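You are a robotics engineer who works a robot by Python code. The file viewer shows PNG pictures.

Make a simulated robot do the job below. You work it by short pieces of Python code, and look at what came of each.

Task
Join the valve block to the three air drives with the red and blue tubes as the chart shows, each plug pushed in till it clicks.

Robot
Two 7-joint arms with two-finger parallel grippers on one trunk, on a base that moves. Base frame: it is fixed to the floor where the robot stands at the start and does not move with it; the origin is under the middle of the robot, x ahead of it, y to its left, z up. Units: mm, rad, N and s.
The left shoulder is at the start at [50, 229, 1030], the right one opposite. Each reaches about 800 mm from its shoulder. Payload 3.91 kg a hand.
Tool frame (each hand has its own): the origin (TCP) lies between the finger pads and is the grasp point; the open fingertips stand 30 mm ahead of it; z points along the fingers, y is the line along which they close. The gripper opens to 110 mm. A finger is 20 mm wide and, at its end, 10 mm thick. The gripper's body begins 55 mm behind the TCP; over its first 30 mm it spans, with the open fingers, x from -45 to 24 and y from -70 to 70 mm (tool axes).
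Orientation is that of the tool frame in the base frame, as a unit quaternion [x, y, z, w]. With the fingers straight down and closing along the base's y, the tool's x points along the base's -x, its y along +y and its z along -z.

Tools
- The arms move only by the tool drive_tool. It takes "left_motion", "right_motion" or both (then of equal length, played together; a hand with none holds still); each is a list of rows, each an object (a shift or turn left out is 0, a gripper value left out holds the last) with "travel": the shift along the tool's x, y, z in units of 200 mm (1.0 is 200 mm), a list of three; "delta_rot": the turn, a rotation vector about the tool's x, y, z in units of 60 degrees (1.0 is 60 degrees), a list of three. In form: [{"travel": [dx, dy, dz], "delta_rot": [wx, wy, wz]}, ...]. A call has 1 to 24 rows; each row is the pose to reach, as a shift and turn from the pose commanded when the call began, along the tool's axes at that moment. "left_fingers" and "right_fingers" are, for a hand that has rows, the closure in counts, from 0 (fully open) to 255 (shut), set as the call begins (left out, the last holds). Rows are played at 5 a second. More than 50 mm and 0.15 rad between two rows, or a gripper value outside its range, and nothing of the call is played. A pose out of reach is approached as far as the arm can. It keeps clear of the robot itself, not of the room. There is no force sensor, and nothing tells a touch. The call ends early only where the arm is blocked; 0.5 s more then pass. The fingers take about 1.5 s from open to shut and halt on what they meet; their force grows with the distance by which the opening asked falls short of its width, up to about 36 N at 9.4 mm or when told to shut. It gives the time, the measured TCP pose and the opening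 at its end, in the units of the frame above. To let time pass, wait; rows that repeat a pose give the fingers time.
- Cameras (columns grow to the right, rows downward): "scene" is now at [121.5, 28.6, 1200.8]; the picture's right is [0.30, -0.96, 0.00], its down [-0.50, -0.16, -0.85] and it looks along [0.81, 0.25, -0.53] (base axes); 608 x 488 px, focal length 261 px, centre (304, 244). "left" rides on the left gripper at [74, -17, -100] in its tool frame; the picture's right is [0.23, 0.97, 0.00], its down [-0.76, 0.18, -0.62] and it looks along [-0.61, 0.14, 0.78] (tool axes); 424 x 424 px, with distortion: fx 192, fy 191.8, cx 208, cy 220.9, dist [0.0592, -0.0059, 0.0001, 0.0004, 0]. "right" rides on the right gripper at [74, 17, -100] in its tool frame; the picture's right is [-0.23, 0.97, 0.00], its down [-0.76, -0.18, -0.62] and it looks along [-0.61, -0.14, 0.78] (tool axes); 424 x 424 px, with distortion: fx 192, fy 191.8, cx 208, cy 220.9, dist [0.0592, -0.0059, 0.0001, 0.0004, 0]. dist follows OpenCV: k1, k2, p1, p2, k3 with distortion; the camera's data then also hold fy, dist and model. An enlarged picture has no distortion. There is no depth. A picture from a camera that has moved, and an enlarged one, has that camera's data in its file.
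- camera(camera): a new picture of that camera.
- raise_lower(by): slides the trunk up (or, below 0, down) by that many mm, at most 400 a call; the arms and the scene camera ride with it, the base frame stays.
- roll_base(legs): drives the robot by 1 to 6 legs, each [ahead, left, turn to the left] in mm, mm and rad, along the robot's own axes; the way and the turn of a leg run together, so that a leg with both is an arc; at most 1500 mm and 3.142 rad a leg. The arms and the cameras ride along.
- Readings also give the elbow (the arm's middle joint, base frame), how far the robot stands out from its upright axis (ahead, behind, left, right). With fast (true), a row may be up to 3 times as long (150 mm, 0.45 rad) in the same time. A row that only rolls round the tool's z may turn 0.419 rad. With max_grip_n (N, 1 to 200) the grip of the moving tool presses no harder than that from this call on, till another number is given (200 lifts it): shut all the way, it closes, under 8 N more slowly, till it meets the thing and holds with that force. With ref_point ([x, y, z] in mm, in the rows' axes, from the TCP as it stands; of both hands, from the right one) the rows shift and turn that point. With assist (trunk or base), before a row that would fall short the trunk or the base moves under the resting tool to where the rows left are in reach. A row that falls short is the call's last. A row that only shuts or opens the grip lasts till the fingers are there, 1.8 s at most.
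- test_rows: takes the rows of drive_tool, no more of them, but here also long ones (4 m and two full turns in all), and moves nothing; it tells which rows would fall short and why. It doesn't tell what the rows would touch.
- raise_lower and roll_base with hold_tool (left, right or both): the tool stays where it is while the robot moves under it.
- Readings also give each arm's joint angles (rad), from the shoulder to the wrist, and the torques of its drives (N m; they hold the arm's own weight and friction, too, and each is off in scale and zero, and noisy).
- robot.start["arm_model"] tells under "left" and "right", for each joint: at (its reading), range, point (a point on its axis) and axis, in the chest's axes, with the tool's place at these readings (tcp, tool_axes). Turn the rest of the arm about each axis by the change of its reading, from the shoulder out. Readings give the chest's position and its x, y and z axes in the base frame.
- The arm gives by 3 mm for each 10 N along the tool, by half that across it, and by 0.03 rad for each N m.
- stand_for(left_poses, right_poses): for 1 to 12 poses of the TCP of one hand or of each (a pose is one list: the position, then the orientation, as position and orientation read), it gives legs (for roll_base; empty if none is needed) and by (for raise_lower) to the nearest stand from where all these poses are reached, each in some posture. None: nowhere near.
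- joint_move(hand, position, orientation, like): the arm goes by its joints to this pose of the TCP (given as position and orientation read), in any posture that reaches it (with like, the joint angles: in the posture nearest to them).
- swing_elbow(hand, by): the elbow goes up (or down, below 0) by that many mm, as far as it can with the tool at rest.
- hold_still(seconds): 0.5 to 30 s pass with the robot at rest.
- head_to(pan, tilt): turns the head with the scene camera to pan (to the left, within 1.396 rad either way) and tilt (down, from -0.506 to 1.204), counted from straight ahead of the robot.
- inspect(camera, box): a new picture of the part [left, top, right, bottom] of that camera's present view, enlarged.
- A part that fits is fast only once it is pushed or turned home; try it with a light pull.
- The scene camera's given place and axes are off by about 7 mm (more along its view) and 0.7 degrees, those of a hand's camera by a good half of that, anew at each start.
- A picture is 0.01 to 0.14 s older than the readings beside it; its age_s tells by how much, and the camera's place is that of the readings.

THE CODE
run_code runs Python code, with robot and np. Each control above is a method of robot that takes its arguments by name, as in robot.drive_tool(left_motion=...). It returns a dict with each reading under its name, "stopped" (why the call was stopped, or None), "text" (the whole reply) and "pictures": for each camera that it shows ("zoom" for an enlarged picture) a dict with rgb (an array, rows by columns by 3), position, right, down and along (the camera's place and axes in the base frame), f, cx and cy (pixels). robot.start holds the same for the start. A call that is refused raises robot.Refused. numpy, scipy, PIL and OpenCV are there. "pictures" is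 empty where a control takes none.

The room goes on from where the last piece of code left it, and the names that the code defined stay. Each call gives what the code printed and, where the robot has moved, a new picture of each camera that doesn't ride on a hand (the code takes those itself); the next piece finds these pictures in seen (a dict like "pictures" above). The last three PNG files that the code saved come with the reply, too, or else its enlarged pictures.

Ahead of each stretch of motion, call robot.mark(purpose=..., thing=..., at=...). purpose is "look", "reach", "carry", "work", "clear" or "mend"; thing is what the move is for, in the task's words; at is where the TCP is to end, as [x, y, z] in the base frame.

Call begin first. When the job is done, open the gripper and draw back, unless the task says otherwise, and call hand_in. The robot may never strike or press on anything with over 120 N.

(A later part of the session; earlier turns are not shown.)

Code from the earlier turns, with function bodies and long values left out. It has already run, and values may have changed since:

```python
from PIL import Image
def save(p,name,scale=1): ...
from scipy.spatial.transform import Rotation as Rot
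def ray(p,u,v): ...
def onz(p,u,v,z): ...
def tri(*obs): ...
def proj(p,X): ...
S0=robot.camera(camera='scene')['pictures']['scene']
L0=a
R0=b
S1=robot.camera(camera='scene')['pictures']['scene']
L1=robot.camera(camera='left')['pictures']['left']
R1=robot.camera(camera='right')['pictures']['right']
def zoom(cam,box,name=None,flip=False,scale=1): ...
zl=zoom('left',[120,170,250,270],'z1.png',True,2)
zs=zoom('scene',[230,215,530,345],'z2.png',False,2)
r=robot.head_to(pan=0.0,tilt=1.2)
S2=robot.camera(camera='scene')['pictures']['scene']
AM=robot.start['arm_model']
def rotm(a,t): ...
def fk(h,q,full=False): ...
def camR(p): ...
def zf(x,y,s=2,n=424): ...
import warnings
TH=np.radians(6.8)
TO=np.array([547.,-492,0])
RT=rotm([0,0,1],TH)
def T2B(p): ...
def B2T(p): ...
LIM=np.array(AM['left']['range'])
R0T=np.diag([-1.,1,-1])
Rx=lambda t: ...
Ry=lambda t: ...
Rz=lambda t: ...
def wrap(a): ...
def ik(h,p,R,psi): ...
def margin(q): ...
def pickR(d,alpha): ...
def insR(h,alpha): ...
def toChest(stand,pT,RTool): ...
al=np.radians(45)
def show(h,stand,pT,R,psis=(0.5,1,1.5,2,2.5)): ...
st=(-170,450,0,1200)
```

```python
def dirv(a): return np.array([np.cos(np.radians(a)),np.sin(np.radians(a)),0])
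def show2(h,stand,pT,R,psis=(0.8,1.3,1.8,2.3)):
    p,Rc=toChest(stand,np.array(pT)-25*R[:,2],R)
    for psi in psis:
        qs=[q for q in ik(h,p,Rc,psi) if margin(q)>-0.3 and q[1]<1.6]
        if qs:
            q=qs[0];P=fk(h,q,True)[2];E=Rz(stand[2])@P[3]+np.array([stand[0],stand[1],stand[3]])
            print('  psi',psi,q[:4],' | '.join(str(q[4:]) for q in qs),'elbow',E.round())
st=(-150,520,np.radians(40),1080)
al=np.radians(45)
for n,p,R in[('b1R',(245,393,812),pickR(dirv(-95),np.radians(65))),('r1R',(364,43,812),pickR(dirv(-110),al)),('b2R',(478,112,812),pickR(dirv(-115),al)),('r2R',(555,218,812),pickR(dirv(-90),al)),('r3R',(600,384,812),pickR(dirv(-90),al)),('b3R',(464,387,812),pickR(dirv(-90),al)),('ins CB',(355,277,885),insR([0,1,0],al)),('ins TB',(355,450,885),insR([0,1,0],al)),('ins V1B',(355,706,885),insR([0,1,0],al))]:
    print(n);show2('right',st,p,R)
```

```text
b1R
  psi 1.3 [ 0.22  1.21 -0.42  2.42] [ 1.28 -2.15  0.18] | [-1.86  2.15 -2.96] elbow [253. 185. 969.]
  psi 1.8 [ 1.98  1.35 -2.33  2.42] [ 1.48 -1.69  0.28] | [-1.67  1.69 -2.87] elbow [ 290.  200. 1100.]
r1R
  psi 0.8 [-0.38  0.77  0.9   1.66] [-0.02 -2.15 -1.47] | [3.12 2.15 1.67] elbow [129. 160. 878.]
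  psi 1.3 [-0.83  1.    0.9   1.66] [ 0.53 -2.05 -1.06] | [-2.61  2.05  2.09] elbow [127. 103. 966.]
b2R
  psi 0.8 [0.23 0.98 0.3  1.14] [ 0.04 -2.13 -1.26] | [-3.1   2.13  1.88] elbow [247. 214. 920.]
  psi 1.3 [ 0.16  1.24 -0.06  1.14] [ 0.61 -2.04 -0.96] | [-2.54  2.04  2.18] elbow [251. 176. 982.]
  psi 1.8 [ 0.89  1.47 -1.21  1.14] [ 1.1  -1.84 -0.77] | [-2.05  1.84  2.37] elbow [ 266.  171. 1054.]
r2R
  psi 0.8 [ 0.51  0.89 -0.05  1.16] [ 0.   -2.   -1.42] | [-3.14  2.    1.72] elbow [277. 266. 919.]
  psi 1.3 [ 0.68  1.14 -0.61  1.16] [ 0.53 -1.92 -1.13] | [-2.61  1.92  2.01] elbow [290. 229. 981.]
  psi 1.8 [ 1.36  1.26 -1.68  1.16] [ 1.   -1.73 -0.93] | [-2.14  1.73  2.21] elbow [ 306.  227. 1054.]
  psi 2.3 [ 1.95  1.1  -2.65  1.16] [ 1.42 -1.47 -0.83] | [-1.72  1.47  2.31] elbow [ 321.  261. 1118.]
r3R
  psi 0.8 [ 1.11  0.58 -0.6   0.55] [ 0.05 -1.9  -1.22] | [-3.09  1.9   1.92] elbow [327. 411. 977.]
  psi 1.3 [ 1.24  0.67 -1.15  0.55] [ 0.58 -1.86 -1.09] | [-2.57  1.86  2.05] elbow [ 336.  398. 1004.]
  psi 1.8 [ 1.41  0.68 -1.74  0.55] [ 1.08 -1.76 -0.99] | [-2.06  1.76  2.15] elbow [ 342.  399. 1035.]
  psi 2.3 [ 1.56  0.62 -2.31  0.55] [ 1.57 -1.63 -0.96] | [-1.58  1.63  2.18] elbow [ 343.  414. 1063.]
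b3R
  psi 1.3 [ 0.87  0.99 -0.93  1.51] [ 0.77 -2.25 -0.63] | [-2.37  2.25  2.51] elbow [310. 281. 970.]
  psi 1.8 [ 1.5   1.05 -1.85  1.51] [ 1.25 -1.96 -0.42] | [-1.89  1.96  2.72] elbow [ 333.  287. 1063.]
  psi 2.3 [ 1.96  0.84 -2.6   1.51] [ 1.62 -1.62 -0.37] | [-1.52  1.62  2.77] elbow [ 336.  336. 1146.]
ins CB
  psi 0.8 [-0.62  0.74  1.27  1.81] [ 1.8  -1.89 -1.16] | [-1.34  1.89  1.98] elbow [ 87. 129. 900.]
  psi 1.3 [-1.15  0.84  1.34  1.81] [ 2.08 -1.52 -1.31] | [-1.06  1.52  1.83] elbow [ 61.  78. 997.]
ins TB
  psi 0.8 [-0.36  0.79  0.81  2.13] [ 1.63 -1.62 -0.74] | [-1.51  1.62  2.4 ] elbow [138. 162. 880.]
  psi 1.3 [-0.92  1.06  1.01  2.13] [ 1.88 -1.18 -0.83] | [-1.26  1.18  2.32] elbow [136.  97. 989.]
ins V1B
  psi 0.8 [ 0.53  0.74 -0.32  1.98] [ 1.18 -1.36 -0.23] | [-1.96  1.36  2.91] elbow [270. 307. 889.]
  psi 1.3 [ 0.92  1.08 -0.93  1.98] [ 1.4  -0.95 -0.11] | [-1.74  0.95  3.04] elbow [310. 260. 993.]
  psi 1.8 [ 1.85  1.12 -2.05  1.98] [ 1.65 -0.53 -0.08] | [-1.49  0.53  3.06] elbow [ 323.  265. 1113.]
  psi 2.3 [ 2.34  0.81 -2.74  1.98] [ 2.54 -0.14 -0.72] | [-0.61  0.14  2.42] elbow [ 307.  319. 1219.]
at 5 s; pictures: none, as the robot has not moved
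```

```python
def state():
    return LAST
LAST=r
def chest(rd=None):
    rd=rd or LAST
    return np.array(rd['chest position']),np.array(rd['chest axes']).T
c,Rc=chest()
Rg=pickR(dirv(-90),np.radians(55));pg=np.array([420,-260,1230.])
q0=np.array(LAST['right_joint angles'])
for psi in(1.7,2.0,2.3):
    for q in ik('right',Rc.T@(pg-c),Rc.T@Rg,psi):
        if margin(q)>0 and q[5]<0:
            print(psi,q)
            pts=np.array([fk('right',q0+(q-q0)*s)[0]+c for s in np.linspace(0,1,9)]);print(pts.round().tolist())
print(LAST['head pan, tilt'])
```

```text
2.0 [ 2.23  0.65 -2.03  1.87  1.75 -1.94 -0.54]
[[407.0, -91.0, 1400.0], [386.0, -0.0, 1403.0], [381.0, 65.0, 1450.0], [423.0, 87.0, 1504.0], [504.0, 60.0, 1517.0], [579.0, -7.0, 1463.0], [596.0, -97.0, 1360.0], [533.0, -188.0, 1264.0], [420.0, -260.0, 1230.0]]
2.0 [-0.91  2.49  1.11  1.87  1.75 -1.94 -0.54]
[[407.0, -91.0, 1400.0], [423.0, -77.0, 1414.0], [478.0, -181.0, 1476.0], [524.0, -363.0, 1495.0], [523.0, -513.0, 1484.0], [516.0, -562.0, 1466.0], [526.0, -504.0, 1415.0], [507.0, -382.0, 1317.0], [420.0, -260.0, 1230.0]]
2.3 [ 2.46  0.51 -2.34  1.87  1.91 -1.7  -0.61]
[[407.0, -91.0, 1400.0], [380.0, -2.0, 1398.0], [370.0, 67.0, 1433.0], [407.0, 100.0, 1476.0], [485.0, 87.0, 1487.0], [563.0, 23.0, 1442.0], [589.0, -76.0, 1352.0], [534.0, -181.0, 1265.0], [420.0, -260.0, 1230.0]]
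[0.002, 1.199]
at 5 s; pictures: none, as the robot has not moved
```

```python
def quat(R): return Rot.from_matrix(R).as_quat().tolist()
def pose(h,rd=None):
    rd=rd or LAST
    return np.array(rd[h+'_position']),Rot.from_quat(rd[h+'_orientation']).as_matrix()
robot.mark(purpose='reach',thing='plug of the first tube',at=pg.tolist())
LAST=robot.joint_move(hand='right',position=pg.tolist(),orientation=quat(Rg),like=[2.35,0.58,-2.2,1.87,1.83,-1.82,-0.58])
print(LAST['text'])
R2=robot.camera(camera='right')['pictures']['right'];save(R2,'h.png',2)
print({k:v for k,v in R2.items() if k!='rgb'})
```

```text
time: 10.6
left_position: [460.4, 339.9, 1384.9]
left_orientation: [-0.001, 1.0, 0.0, 0.0]
left_width: 109.6
left_joint angles: [-0.501, 2.459, 0.759, 1.239, 2.285, -1.824, 0.316]
left_joint torques: [11.76, 5.62, 4.26, -3.45, -0.02, 0.0, -0.08]
left_elbow: [183.6, 411.6, 1482.0]
right_position: [419.3, -260.8, 1230.6]
right_orientation: [0.676, -0.672, 0.213, 0.213]
right_width: 110.0
right_joint angles: [2.36, 0.583, -2.201, 1.873, 1.833, -1.815, -0.574]
right_joint torques: [11.05, -3.76, 5.94, -1.93, -0.27, -0.58, 0.15]
right_elbow: [245.6, -385.6, 1457.1]
trunk travel left (down, up): [-495.0, 8.0]
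robot x, y, heading: [-0.9, -2.9, -0.001]
stands out: [505.0, 295.0, 486.0, 456.0]
chest position: [0.3, -0.3, 1275.1]
chest axes: [[1.0, 0.0, 0.0], [0.0, 1.0, -0.0001], [0.0, 0.0001, 1.0]]
head pan, tilt: [0.002, 1.199]
{'position': array([ 402.6, -261.9, 1355.3]), 'right': array([-0.97,  0.18, -0.13]), 'down': array([0.17, 0.98, 0.07]), 'along': array([ 0.14,  0.05, -0.99]), 'f': 192.0, 'cx': 208.0, 'cy': 220.9, 'fy': 191.8, 'dist': array([ 0.06, -0.01,  0.  ,  0.  ,  0.  ]), 'model': 'radial', 'age_s': 0.031}
at 11 s; pictures: scene, h.png
```

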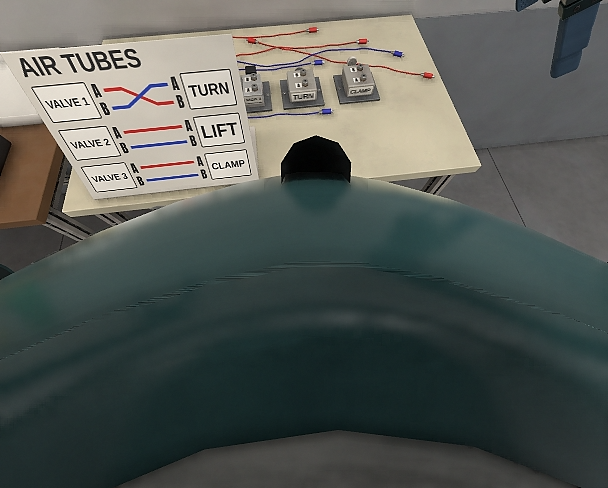

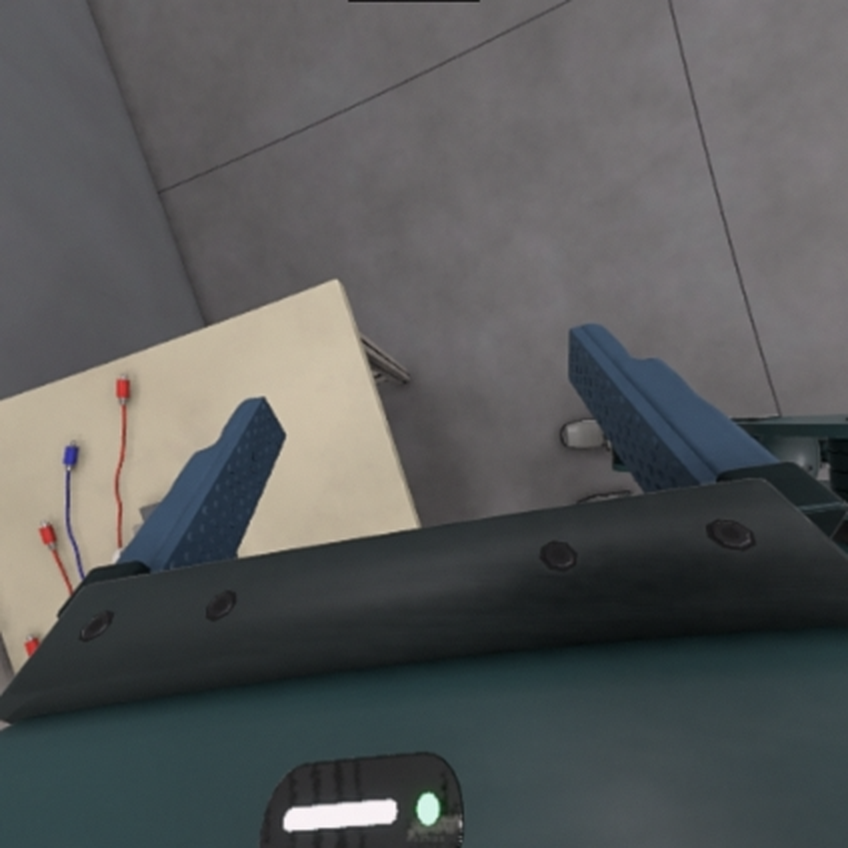

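```python
z=zoom('right',[270,150,424,304],'z1.png',False,2)
for n,(u,v) in dict(wheelfront=(560,434),wheel2=(578,500),plate=(612,462),t1=(733,419),t2=(848,418),t3=(830,440),t4=(825,470)).items():
    print(n,[onz(R2,u/2,v/2,zz).round().tolist() for zz in(80,250,500,800,1000)])
```

```text
wheelfront [[125.0, -144.0, 80.0], [162.0, -160.0, 250.0], [217.0, -183.0, 500.0], [282.0, -211.0, 800.0], [325.0, -229.0, 1000.0]]
wheel2 [[106.0, 73.0, 80.0], [145.0, 28.0, 250.0], [203.0, -37.0, 500.0], [273.0, -116.0, 800.0], [320.0, -169.0, 1000.0]]
plate [[-12.0, -31.0, 80.0], [44.0, -62.0, 250.0], [125.0, -107.0, 500.0], [222.0, -161.0, 800.0], [287.0, -198.0, 1000.0]]
t1 [[-350.0, -103.0, 80.0], [-249.0, -124.0, 250.0], [-102.0, -155.0, 500.0], [75.0, -193.0, 800.0], [193.0, -218.0, 1000.0]]
t2 [[-618.0, -55.0, 80.0], [-482.0, -83.0, 250.0], [-282.0, -123.0, 500.0], [-42.0, -172.0, 800.0], [118.0, -204.0, 1000.0]]
t3 [[-571.0, -1.0, 80.0], [-441.0, -36.0, 250.0], [-250.0, -87.0, 500.0], [-21.0, -148.0, 800.0], [131.0, -189.0, 1000.0]]
t4 [[-549.0, 81.0, 80.0], [-422.0, 35.0, 250.0], [-236.0, -32.0, 500.0], [-12.0, -113.0, 800.0], [137.0, -166.0, 1000.0]]
at 11 s; pictures: z1.png
```

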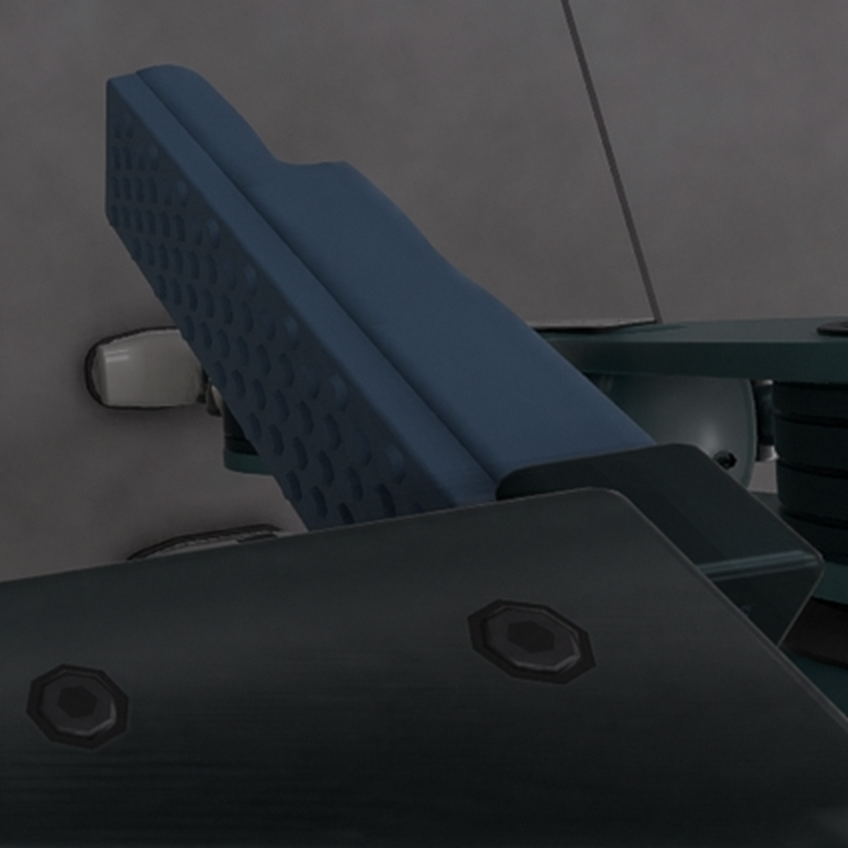

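```python
Image.fromarray(R0['rgb'][0:60,120:220]).resize((1000,600),Image.LANCZOS).save('a.png')
for u,v in[(150,0),(157,20),(186,15),(187,0)]:
    print(u,v,[onz(R0,u,v,zz).round().tolist() for zz in(100,300,500,600,700,800)])
im=z['rgb'].astype(float);im=np.clip((im/255)**0.5*300,0,255).astype(np.uint8)
Image.fromarray(im).resize((1272,1272),Image.LANCZOS).save('b.png')
```

```text
150 0 [[110.0, -253.0, 100.0], [148.0, -222.0, 300.0], [187.0, -191.0, 500.0], [206.0, -175.0, 600.0], [226.0, -160.0, 700.0], [245.0, -144.0, 800.0]]
157 20 [[163.0, -247.0, 100.0], [192.0, -217.0, 300.0], [222.0, -187.0, 500.0], [237.0, -172.0, 600.0], [251.0, -157.0, 700.0], [266.0, -142.0, 800.0]]
186 15 [[176.0, -128.0, 100.0], [203.0, -118.0, 300.0], [231.0, -109.0, 500.0], [244.0, -104.0, 600.0], [258.0, -100.0, 700.0], [271.0, -95.0, 800.0]]
187 0 [[141.0, -113.0, 100.0], [174.0, -106.0, 300.0], [207.0, -99.0, 500.0], [224.0, -96.0, 600.0], [241.0, -92.0, 700.0], [257.0, -89.0, 800.0]]
at 11 s; pictures: a.png, b.png
```

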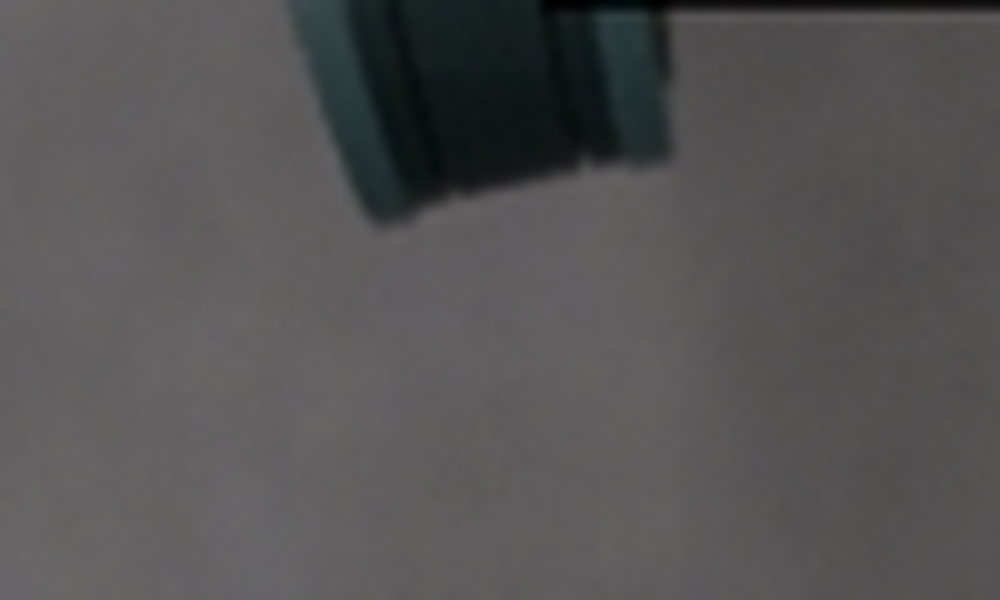

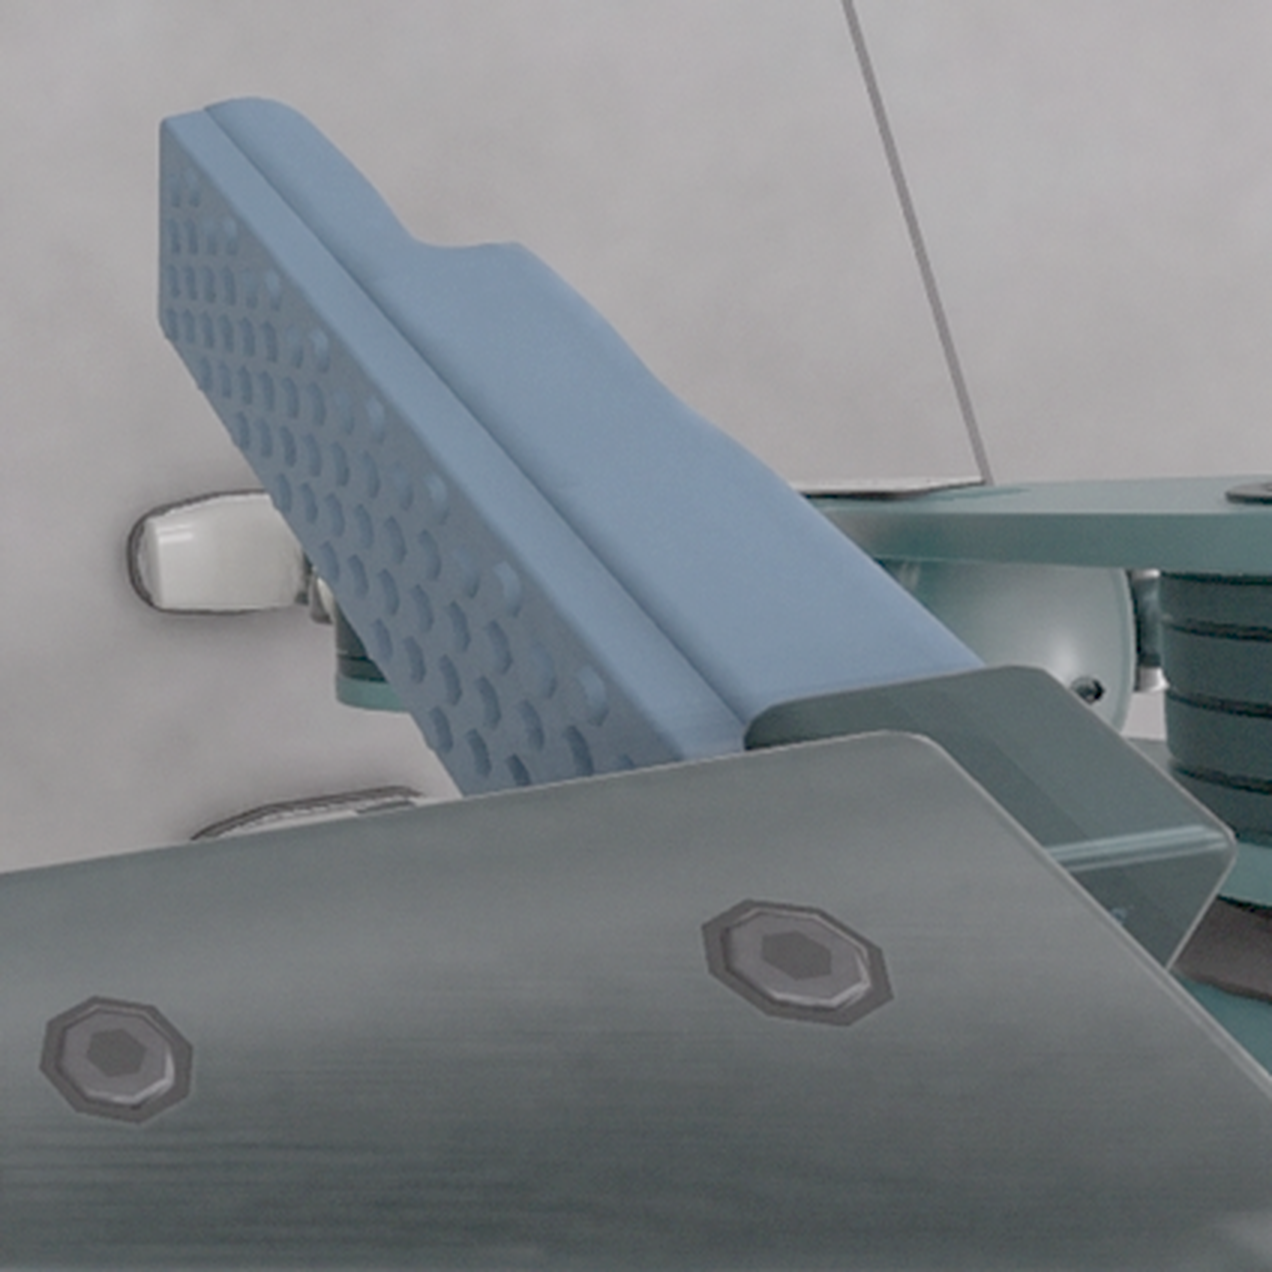

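```python
c,Rc=chest();q0=np.array(LAST['left_joint angles'])
for pg,hd,a_ in[((330,400,1200),-110,40),((330,420,1230),-105,35),((300,430,1200),-100,40)]:
  pg=np.array(pg,float);Rg=insR(dirv(hd),np.radians(a_))
  cam=pg+Rg@np.array([74,-17,-100.]);print('cam',cam)
  for psi in(1.4,1.7,2.0):
    for q in ik('left',Rc.T@(pg-c),Rc.T@Rg,psi):
        if margin(q)>0 and q[5]<0:
            pts=np.array([fk('left',q0+(q-q0)*s)[0]+c for s in np.linspace(0,1,6)]);print(psi,q,pts.round().astype(int).tolist())
```

```text
cam [ 355.4   519.49 1229.04]
1.4 [ 1.19  1.53 -0.96  1.68  2.31 -1.88 -1.57] [[461, 339, 1385], [392, 443, 1390], [332, 502, 1347], [306, 508, 1283], [312, 468, 1227], [330, 400, 1200]]
1.7 [-0.02  1.78  0.06  1.68  2.46 -1.72 -1.74] [[461, 339, 1385], [432, 384, 1359], [403, 414, 1323], [375, 427, 1282], [351, 422, 1239], [330, 400, 1200]]
2.0 [-0.05  2.   -0.13  1.68  2.64 -1.6  -1.93] [[461, 339, 1385], [437, 374, 1355], [411, 400, 1319], [383, 413, 1279], [356, 413, 1239], [330, 400, 1200]]
cam [ 344.11  538.35 1269.47]
1.4 [-0.1   1.62  0.4   1.66  2.29 -1.89 -1.52] [[461, 339, 1385], [430, 385, 1365], [399, 416, 1337], [372, 433, 1302], [348, 434, 1265], [330, 420, 1230]]
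1.7 [ 0.14  1.84 -0.04  1.66  2.45 -1.74 -1.68] [[461, 339, 1385], [430, 387, 1369], [398, 421, 1342], [370, 438, 1307], [347, 437, 1268], [330, 420, 1230]]
2.0 [ 0.07  2.06 -0.19  1.66  2.63 -1.61 -1.87] [[461, 339, 1385], [435, 376, 1364], [408, 405, 1336], [380, 422, 1302], [354, 428, 1266], [330, 420, 1230]]
cam [ 304.26  552.08 1229.04]
1.4 [ 1.69  1.7  -1.46  1.73  2.31 -1.84 -1.53] [[461, 339, 1385], [376, 457, 1406], [298, 526, 1363], [265, 536, 1289], [276, 495, 1227], [300, 430, 1200]]
1.7 [ 0.66  1.83 -0.63  1.73  2.47 -1.69 -1.7 ] [[461, 339, 1385], [415, 410, 1377], [369, 458, 1347], [332, 478, 1299], [310, 467, 1246], [300, 430, 1200]]
2.0 [ 0.31  2.02 -0.51  1.73  2.65 -1.56 -1.89] [[461, 339, 1385], [428, 389, 1364], [393, 426, 1332], [357, 447, 1290], [326, 448, 1245], [300, 430, 1200]]
at 11 s; pictures: none, as the robot has not moved
```

```python
pg=np.array([330,400,1200.]);Rg=insR(dirv(-110),np.radians(40))
robot.mark(purpose='look',thing='room for the trunk at the table',at=pg.tolist())
LAST=robot.joint_move(hand='left',position=pg.tolist(),orientation=quat(Rg),like=[1.19,1.53,-0.96,1.68,2.31,-1.88,-1.57])
print(LAST['text'])
L2=robot.camera(camera='left')['pictures']['left']
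def bright(rgb,g=0.6): return np.clip((rgb/255.)**g*280,0,255).astype(np.uint8)
Image.fromarray(bright(L2['rgb'][::-1,::-1])).resize((848,848),Image.LANCZOS).save('h.png')
```

```text
time: 14.3
left_position: [330.2, 399.9, 1200.8]
left_orientation: [0.77, 0.539, -0.281, 0.194]
left_width: 109.6
left_joint angles: [0.878, 1.517, -0.63, 1.684, 2.286, -1.894, -1.557]
left_joint torques: [7.15, 7.62, 6.05, 0.18, 0.62, 0.1, 0.0]
left_elbow: [81.7, 537.7, 1272.1]
right_position: [419.3, -259.9, 1230.2]
right_orientation: [0.676, -0.672, 0.213, 0.213]
right_width: 110.0
right_joint angles: [2.354, 0.583, -2.204, 1.876, 1.827, -1.808, -0.569]
right_joint torques: [11.46, -2.8, 6.0, -2.19, -0.21, -0.67, 0.05]
right_elbow: [249.4, -386.8, 1457.4]
trunk travel left (down, up): [-495.0, 8.0]
robot x, y, heading: [-0.9, -2.9, -0.001]
stands out: [490.0, 295.0, 595.0, 457.0]
chest position: [-0.8, 0.3, 1276.7]
chest axes: [[1.0, 0.0, 0.0], [0.0, 1.0, -0.0001], [0.0, 0.0001, 1.0]]
head pan, tilt: [0.002, 1.199]
at 14 s; pictures: scene, h.png
```

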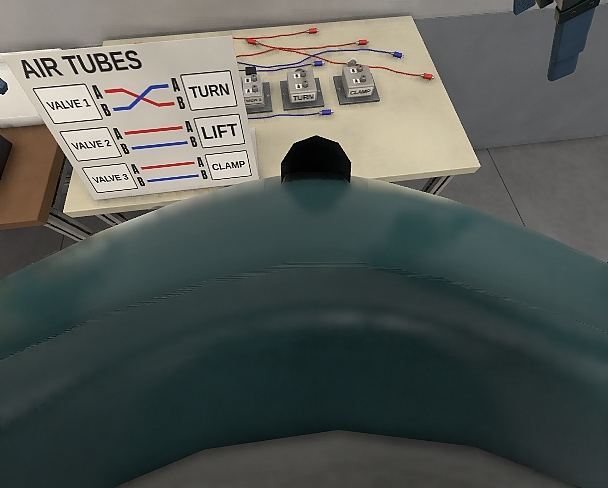

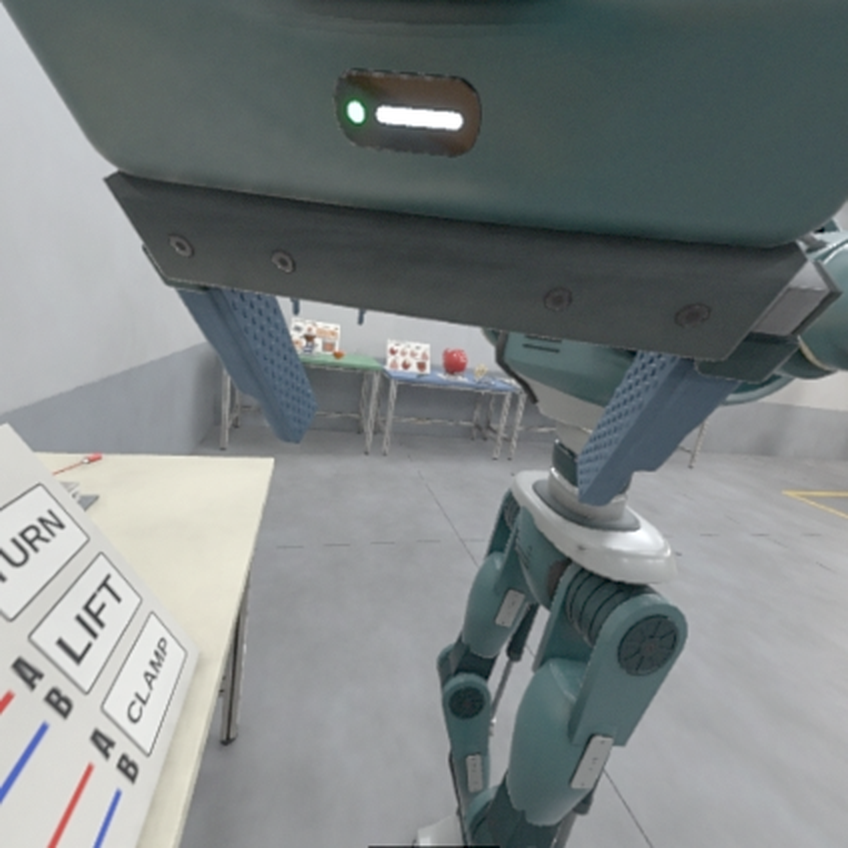

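```python
def onplane(p,u,v,n,c):
    o,d=ray(p,u,v);n=np.array(n,float);return o+d*(c-o@n)/(d@n)
for n,(x,y),ys in [('hipL centre',(648,645),(150,165,180)),('hipL front',(612,645),(165,)),('pelvis front',(540,530),(0,50)),('pelvis right',(515,478),(-150,-100)),('pelvis left',(665,580),(150,170)),('waist front',(553,455),(-20,0)),('chest low front',(527,390),(-40,0)),('chest front',(497,345),(-60,0)),('thighL front',(520,710),(110,)),('thighR front',(475,580),(-110,)),('kneeR centre',(466,702),(-80,-60)),('kneeR front',(438,660),(-150,-130)),('kneeL front',(470,810),(80,110))]:
    print(n,[onplane(L2,*zf(x,y),[0,1,0],yy).round().tolist() for yy in ys])
print('table corner',onz(L2,*zf(274,459),805), tri((L2,*zf(274,459)),(R2,337/2,280/2),(R0,(1000-848)/2,412/2)))
```

```text
hipL centre [[-52.0, 150.0, 864.0], [-35.0, 165.0, 879.0], [-18.0, 180.0, 893.0]]
hipL front [[14.0, 165.0, 878.0]]
pelvis front [[39.0, 0.0, 929.0], [70.0, 50.0, 958.0]]
pelvis right [[25.0, -150.0, 952.0], [50.0, -100.0, 973.0]]
pelvis left [[-49.0, 150.0, 958.0], [-27.0, 170.0, 973.0]]
waist front [[34.0, -20.0, 1050.0], [46.0, 0.0, 1057.0]]
chest low front [[91.0, -40.0, 1147.0], [110.0, 0.0, 1153.0]]
chest front [[146.0, -60.0, 1208.0], [168.0, 0.0, 1210.0]]
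thighL front [[78.0, 110.0, 718.0]]
thighR front [[85.0, -110.0, 752.0]]
kneeR centre [[69.0, -80.0, 505.0], [78.0, -60.0, 530.0]]
kneeR front [[116.0, -150.0, 530.0], [123.0, -130.0, 551.0]]
kneeL front [[106.0, 80.0, 502.0], [123.0, 110.0, 551.0]]
table corner [ 542.96 -516.58  805.  ] (array([ 540.08, -477.2 ,  823.63]), [4.9, 5.3, 3.2])
at 14 s; pictures: none, as the robot has not moved
```

```python
def leg_to(u,w,yaw_deg):
    x,y,hd=LAST['robot x, y, heading']
    g=T2B([u,w,0])[:2];dth=wrap(TH+np.radians(yaw_deg)-hd)
    d=(Rz(-hd-dth/2)@np.array([g[0]-x,g[1]-y,0]))[:2]
    if abs(dth)>1e-6: d=d*(dth/2)/np.sin(dth/2)
    return [float(d[0]),float(d[1]),float(dth)]
def where():
    x,y,hd=LAST['robot x, y, heading'];c,Rc=chest()
    print('robot uw',B2T([x,y,0])[:2],'chest',B2T(c),'yaw %.1f'%np.degrees(hd-TH),'t',LAST['time'],'stopped',LAST['stopped'])
    for h in('left','right'): print(' ',h,B2T(LAST[h+'_position']),'w',LAST[h+'_width'],'q',np.array(LAST[h+'_joint angles']),'elbow',B2T(LAST[h+'_elbow']).round())
lg=leg_to(-150,550,20);print(lg)
robot.mark(purpose='reach',thing='plug of the first red tube',at=T2B([334,450,1230]).tolist())
LAST=robot.roll_base(legs=[lg]);where()
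LAST=robot.head_to(pan=-0.7,tilt=0.75)
S3=robot.camera(camera='scene')['pictures']['scene'];R3=robot.camera(camera='right')['pictures']['right'];L3=robot.camera(camera='left')['pictures']['left']
Image.fromarray(np.hstack([L3['rgb'][::-1,::-1],R3['rgb']])).resize((1696,848),Image.LANCZOS).save('h.png')
```

```text
[336.9413679087468, -39.35616244475239, 0.4687482395344804]
robot uw [-190.27  546.98] chest [-192.04  544.87 1278.2 ] yaw 16.9 t 20.9 stopped stopped in leg 1: the robot was blocked (the scanner: something stands in the base's way); the commanded pose is now the measured one
  left [   7.63 1021.68 1199.4 ] w 109.6 q [ 0.88  1.52 -0.63  1.68  2.29 -1.89 -1.55] elbow [-270. 1083. 1270.]
  right [ 285.23  416.56 1230.7 ] w 110.0 q [ 2.35  0.58 -2.2   1.88  1.83 -1.81 -0.57] elbow [ 156.  246. 1460.]
at 22 s; pictures: scene, h.png
```

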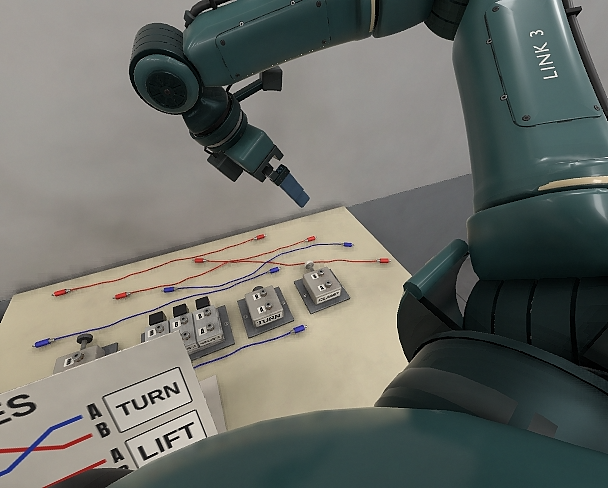

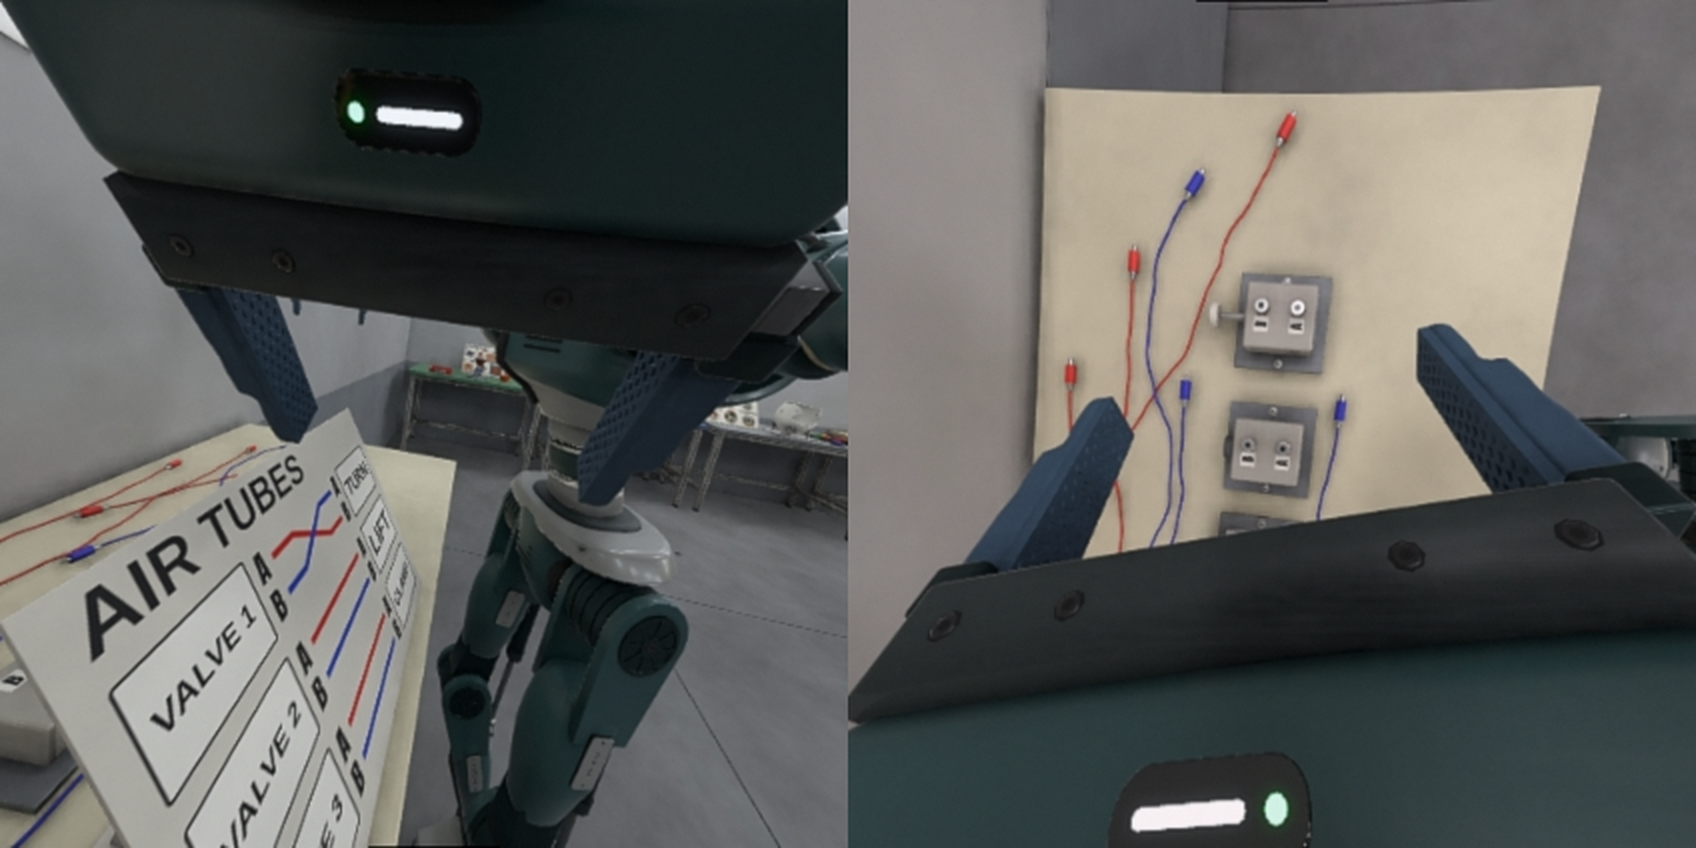

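```python
S3a=zoom('scene',[130,280,240,368],'z1.png',False,2)
S3b=zoom('scene',[230,230,400,366],'z2.png',False,2)
R3a=zoom('right',[175,130,295,250],'z3.png',False,3)
R3b=zoom('right',[95,40,255,200])
S3c=zoom('scene',[20,250,190,386])
```

```text
at 22 s; pictures: z1.png, z2.png, z3.png
```

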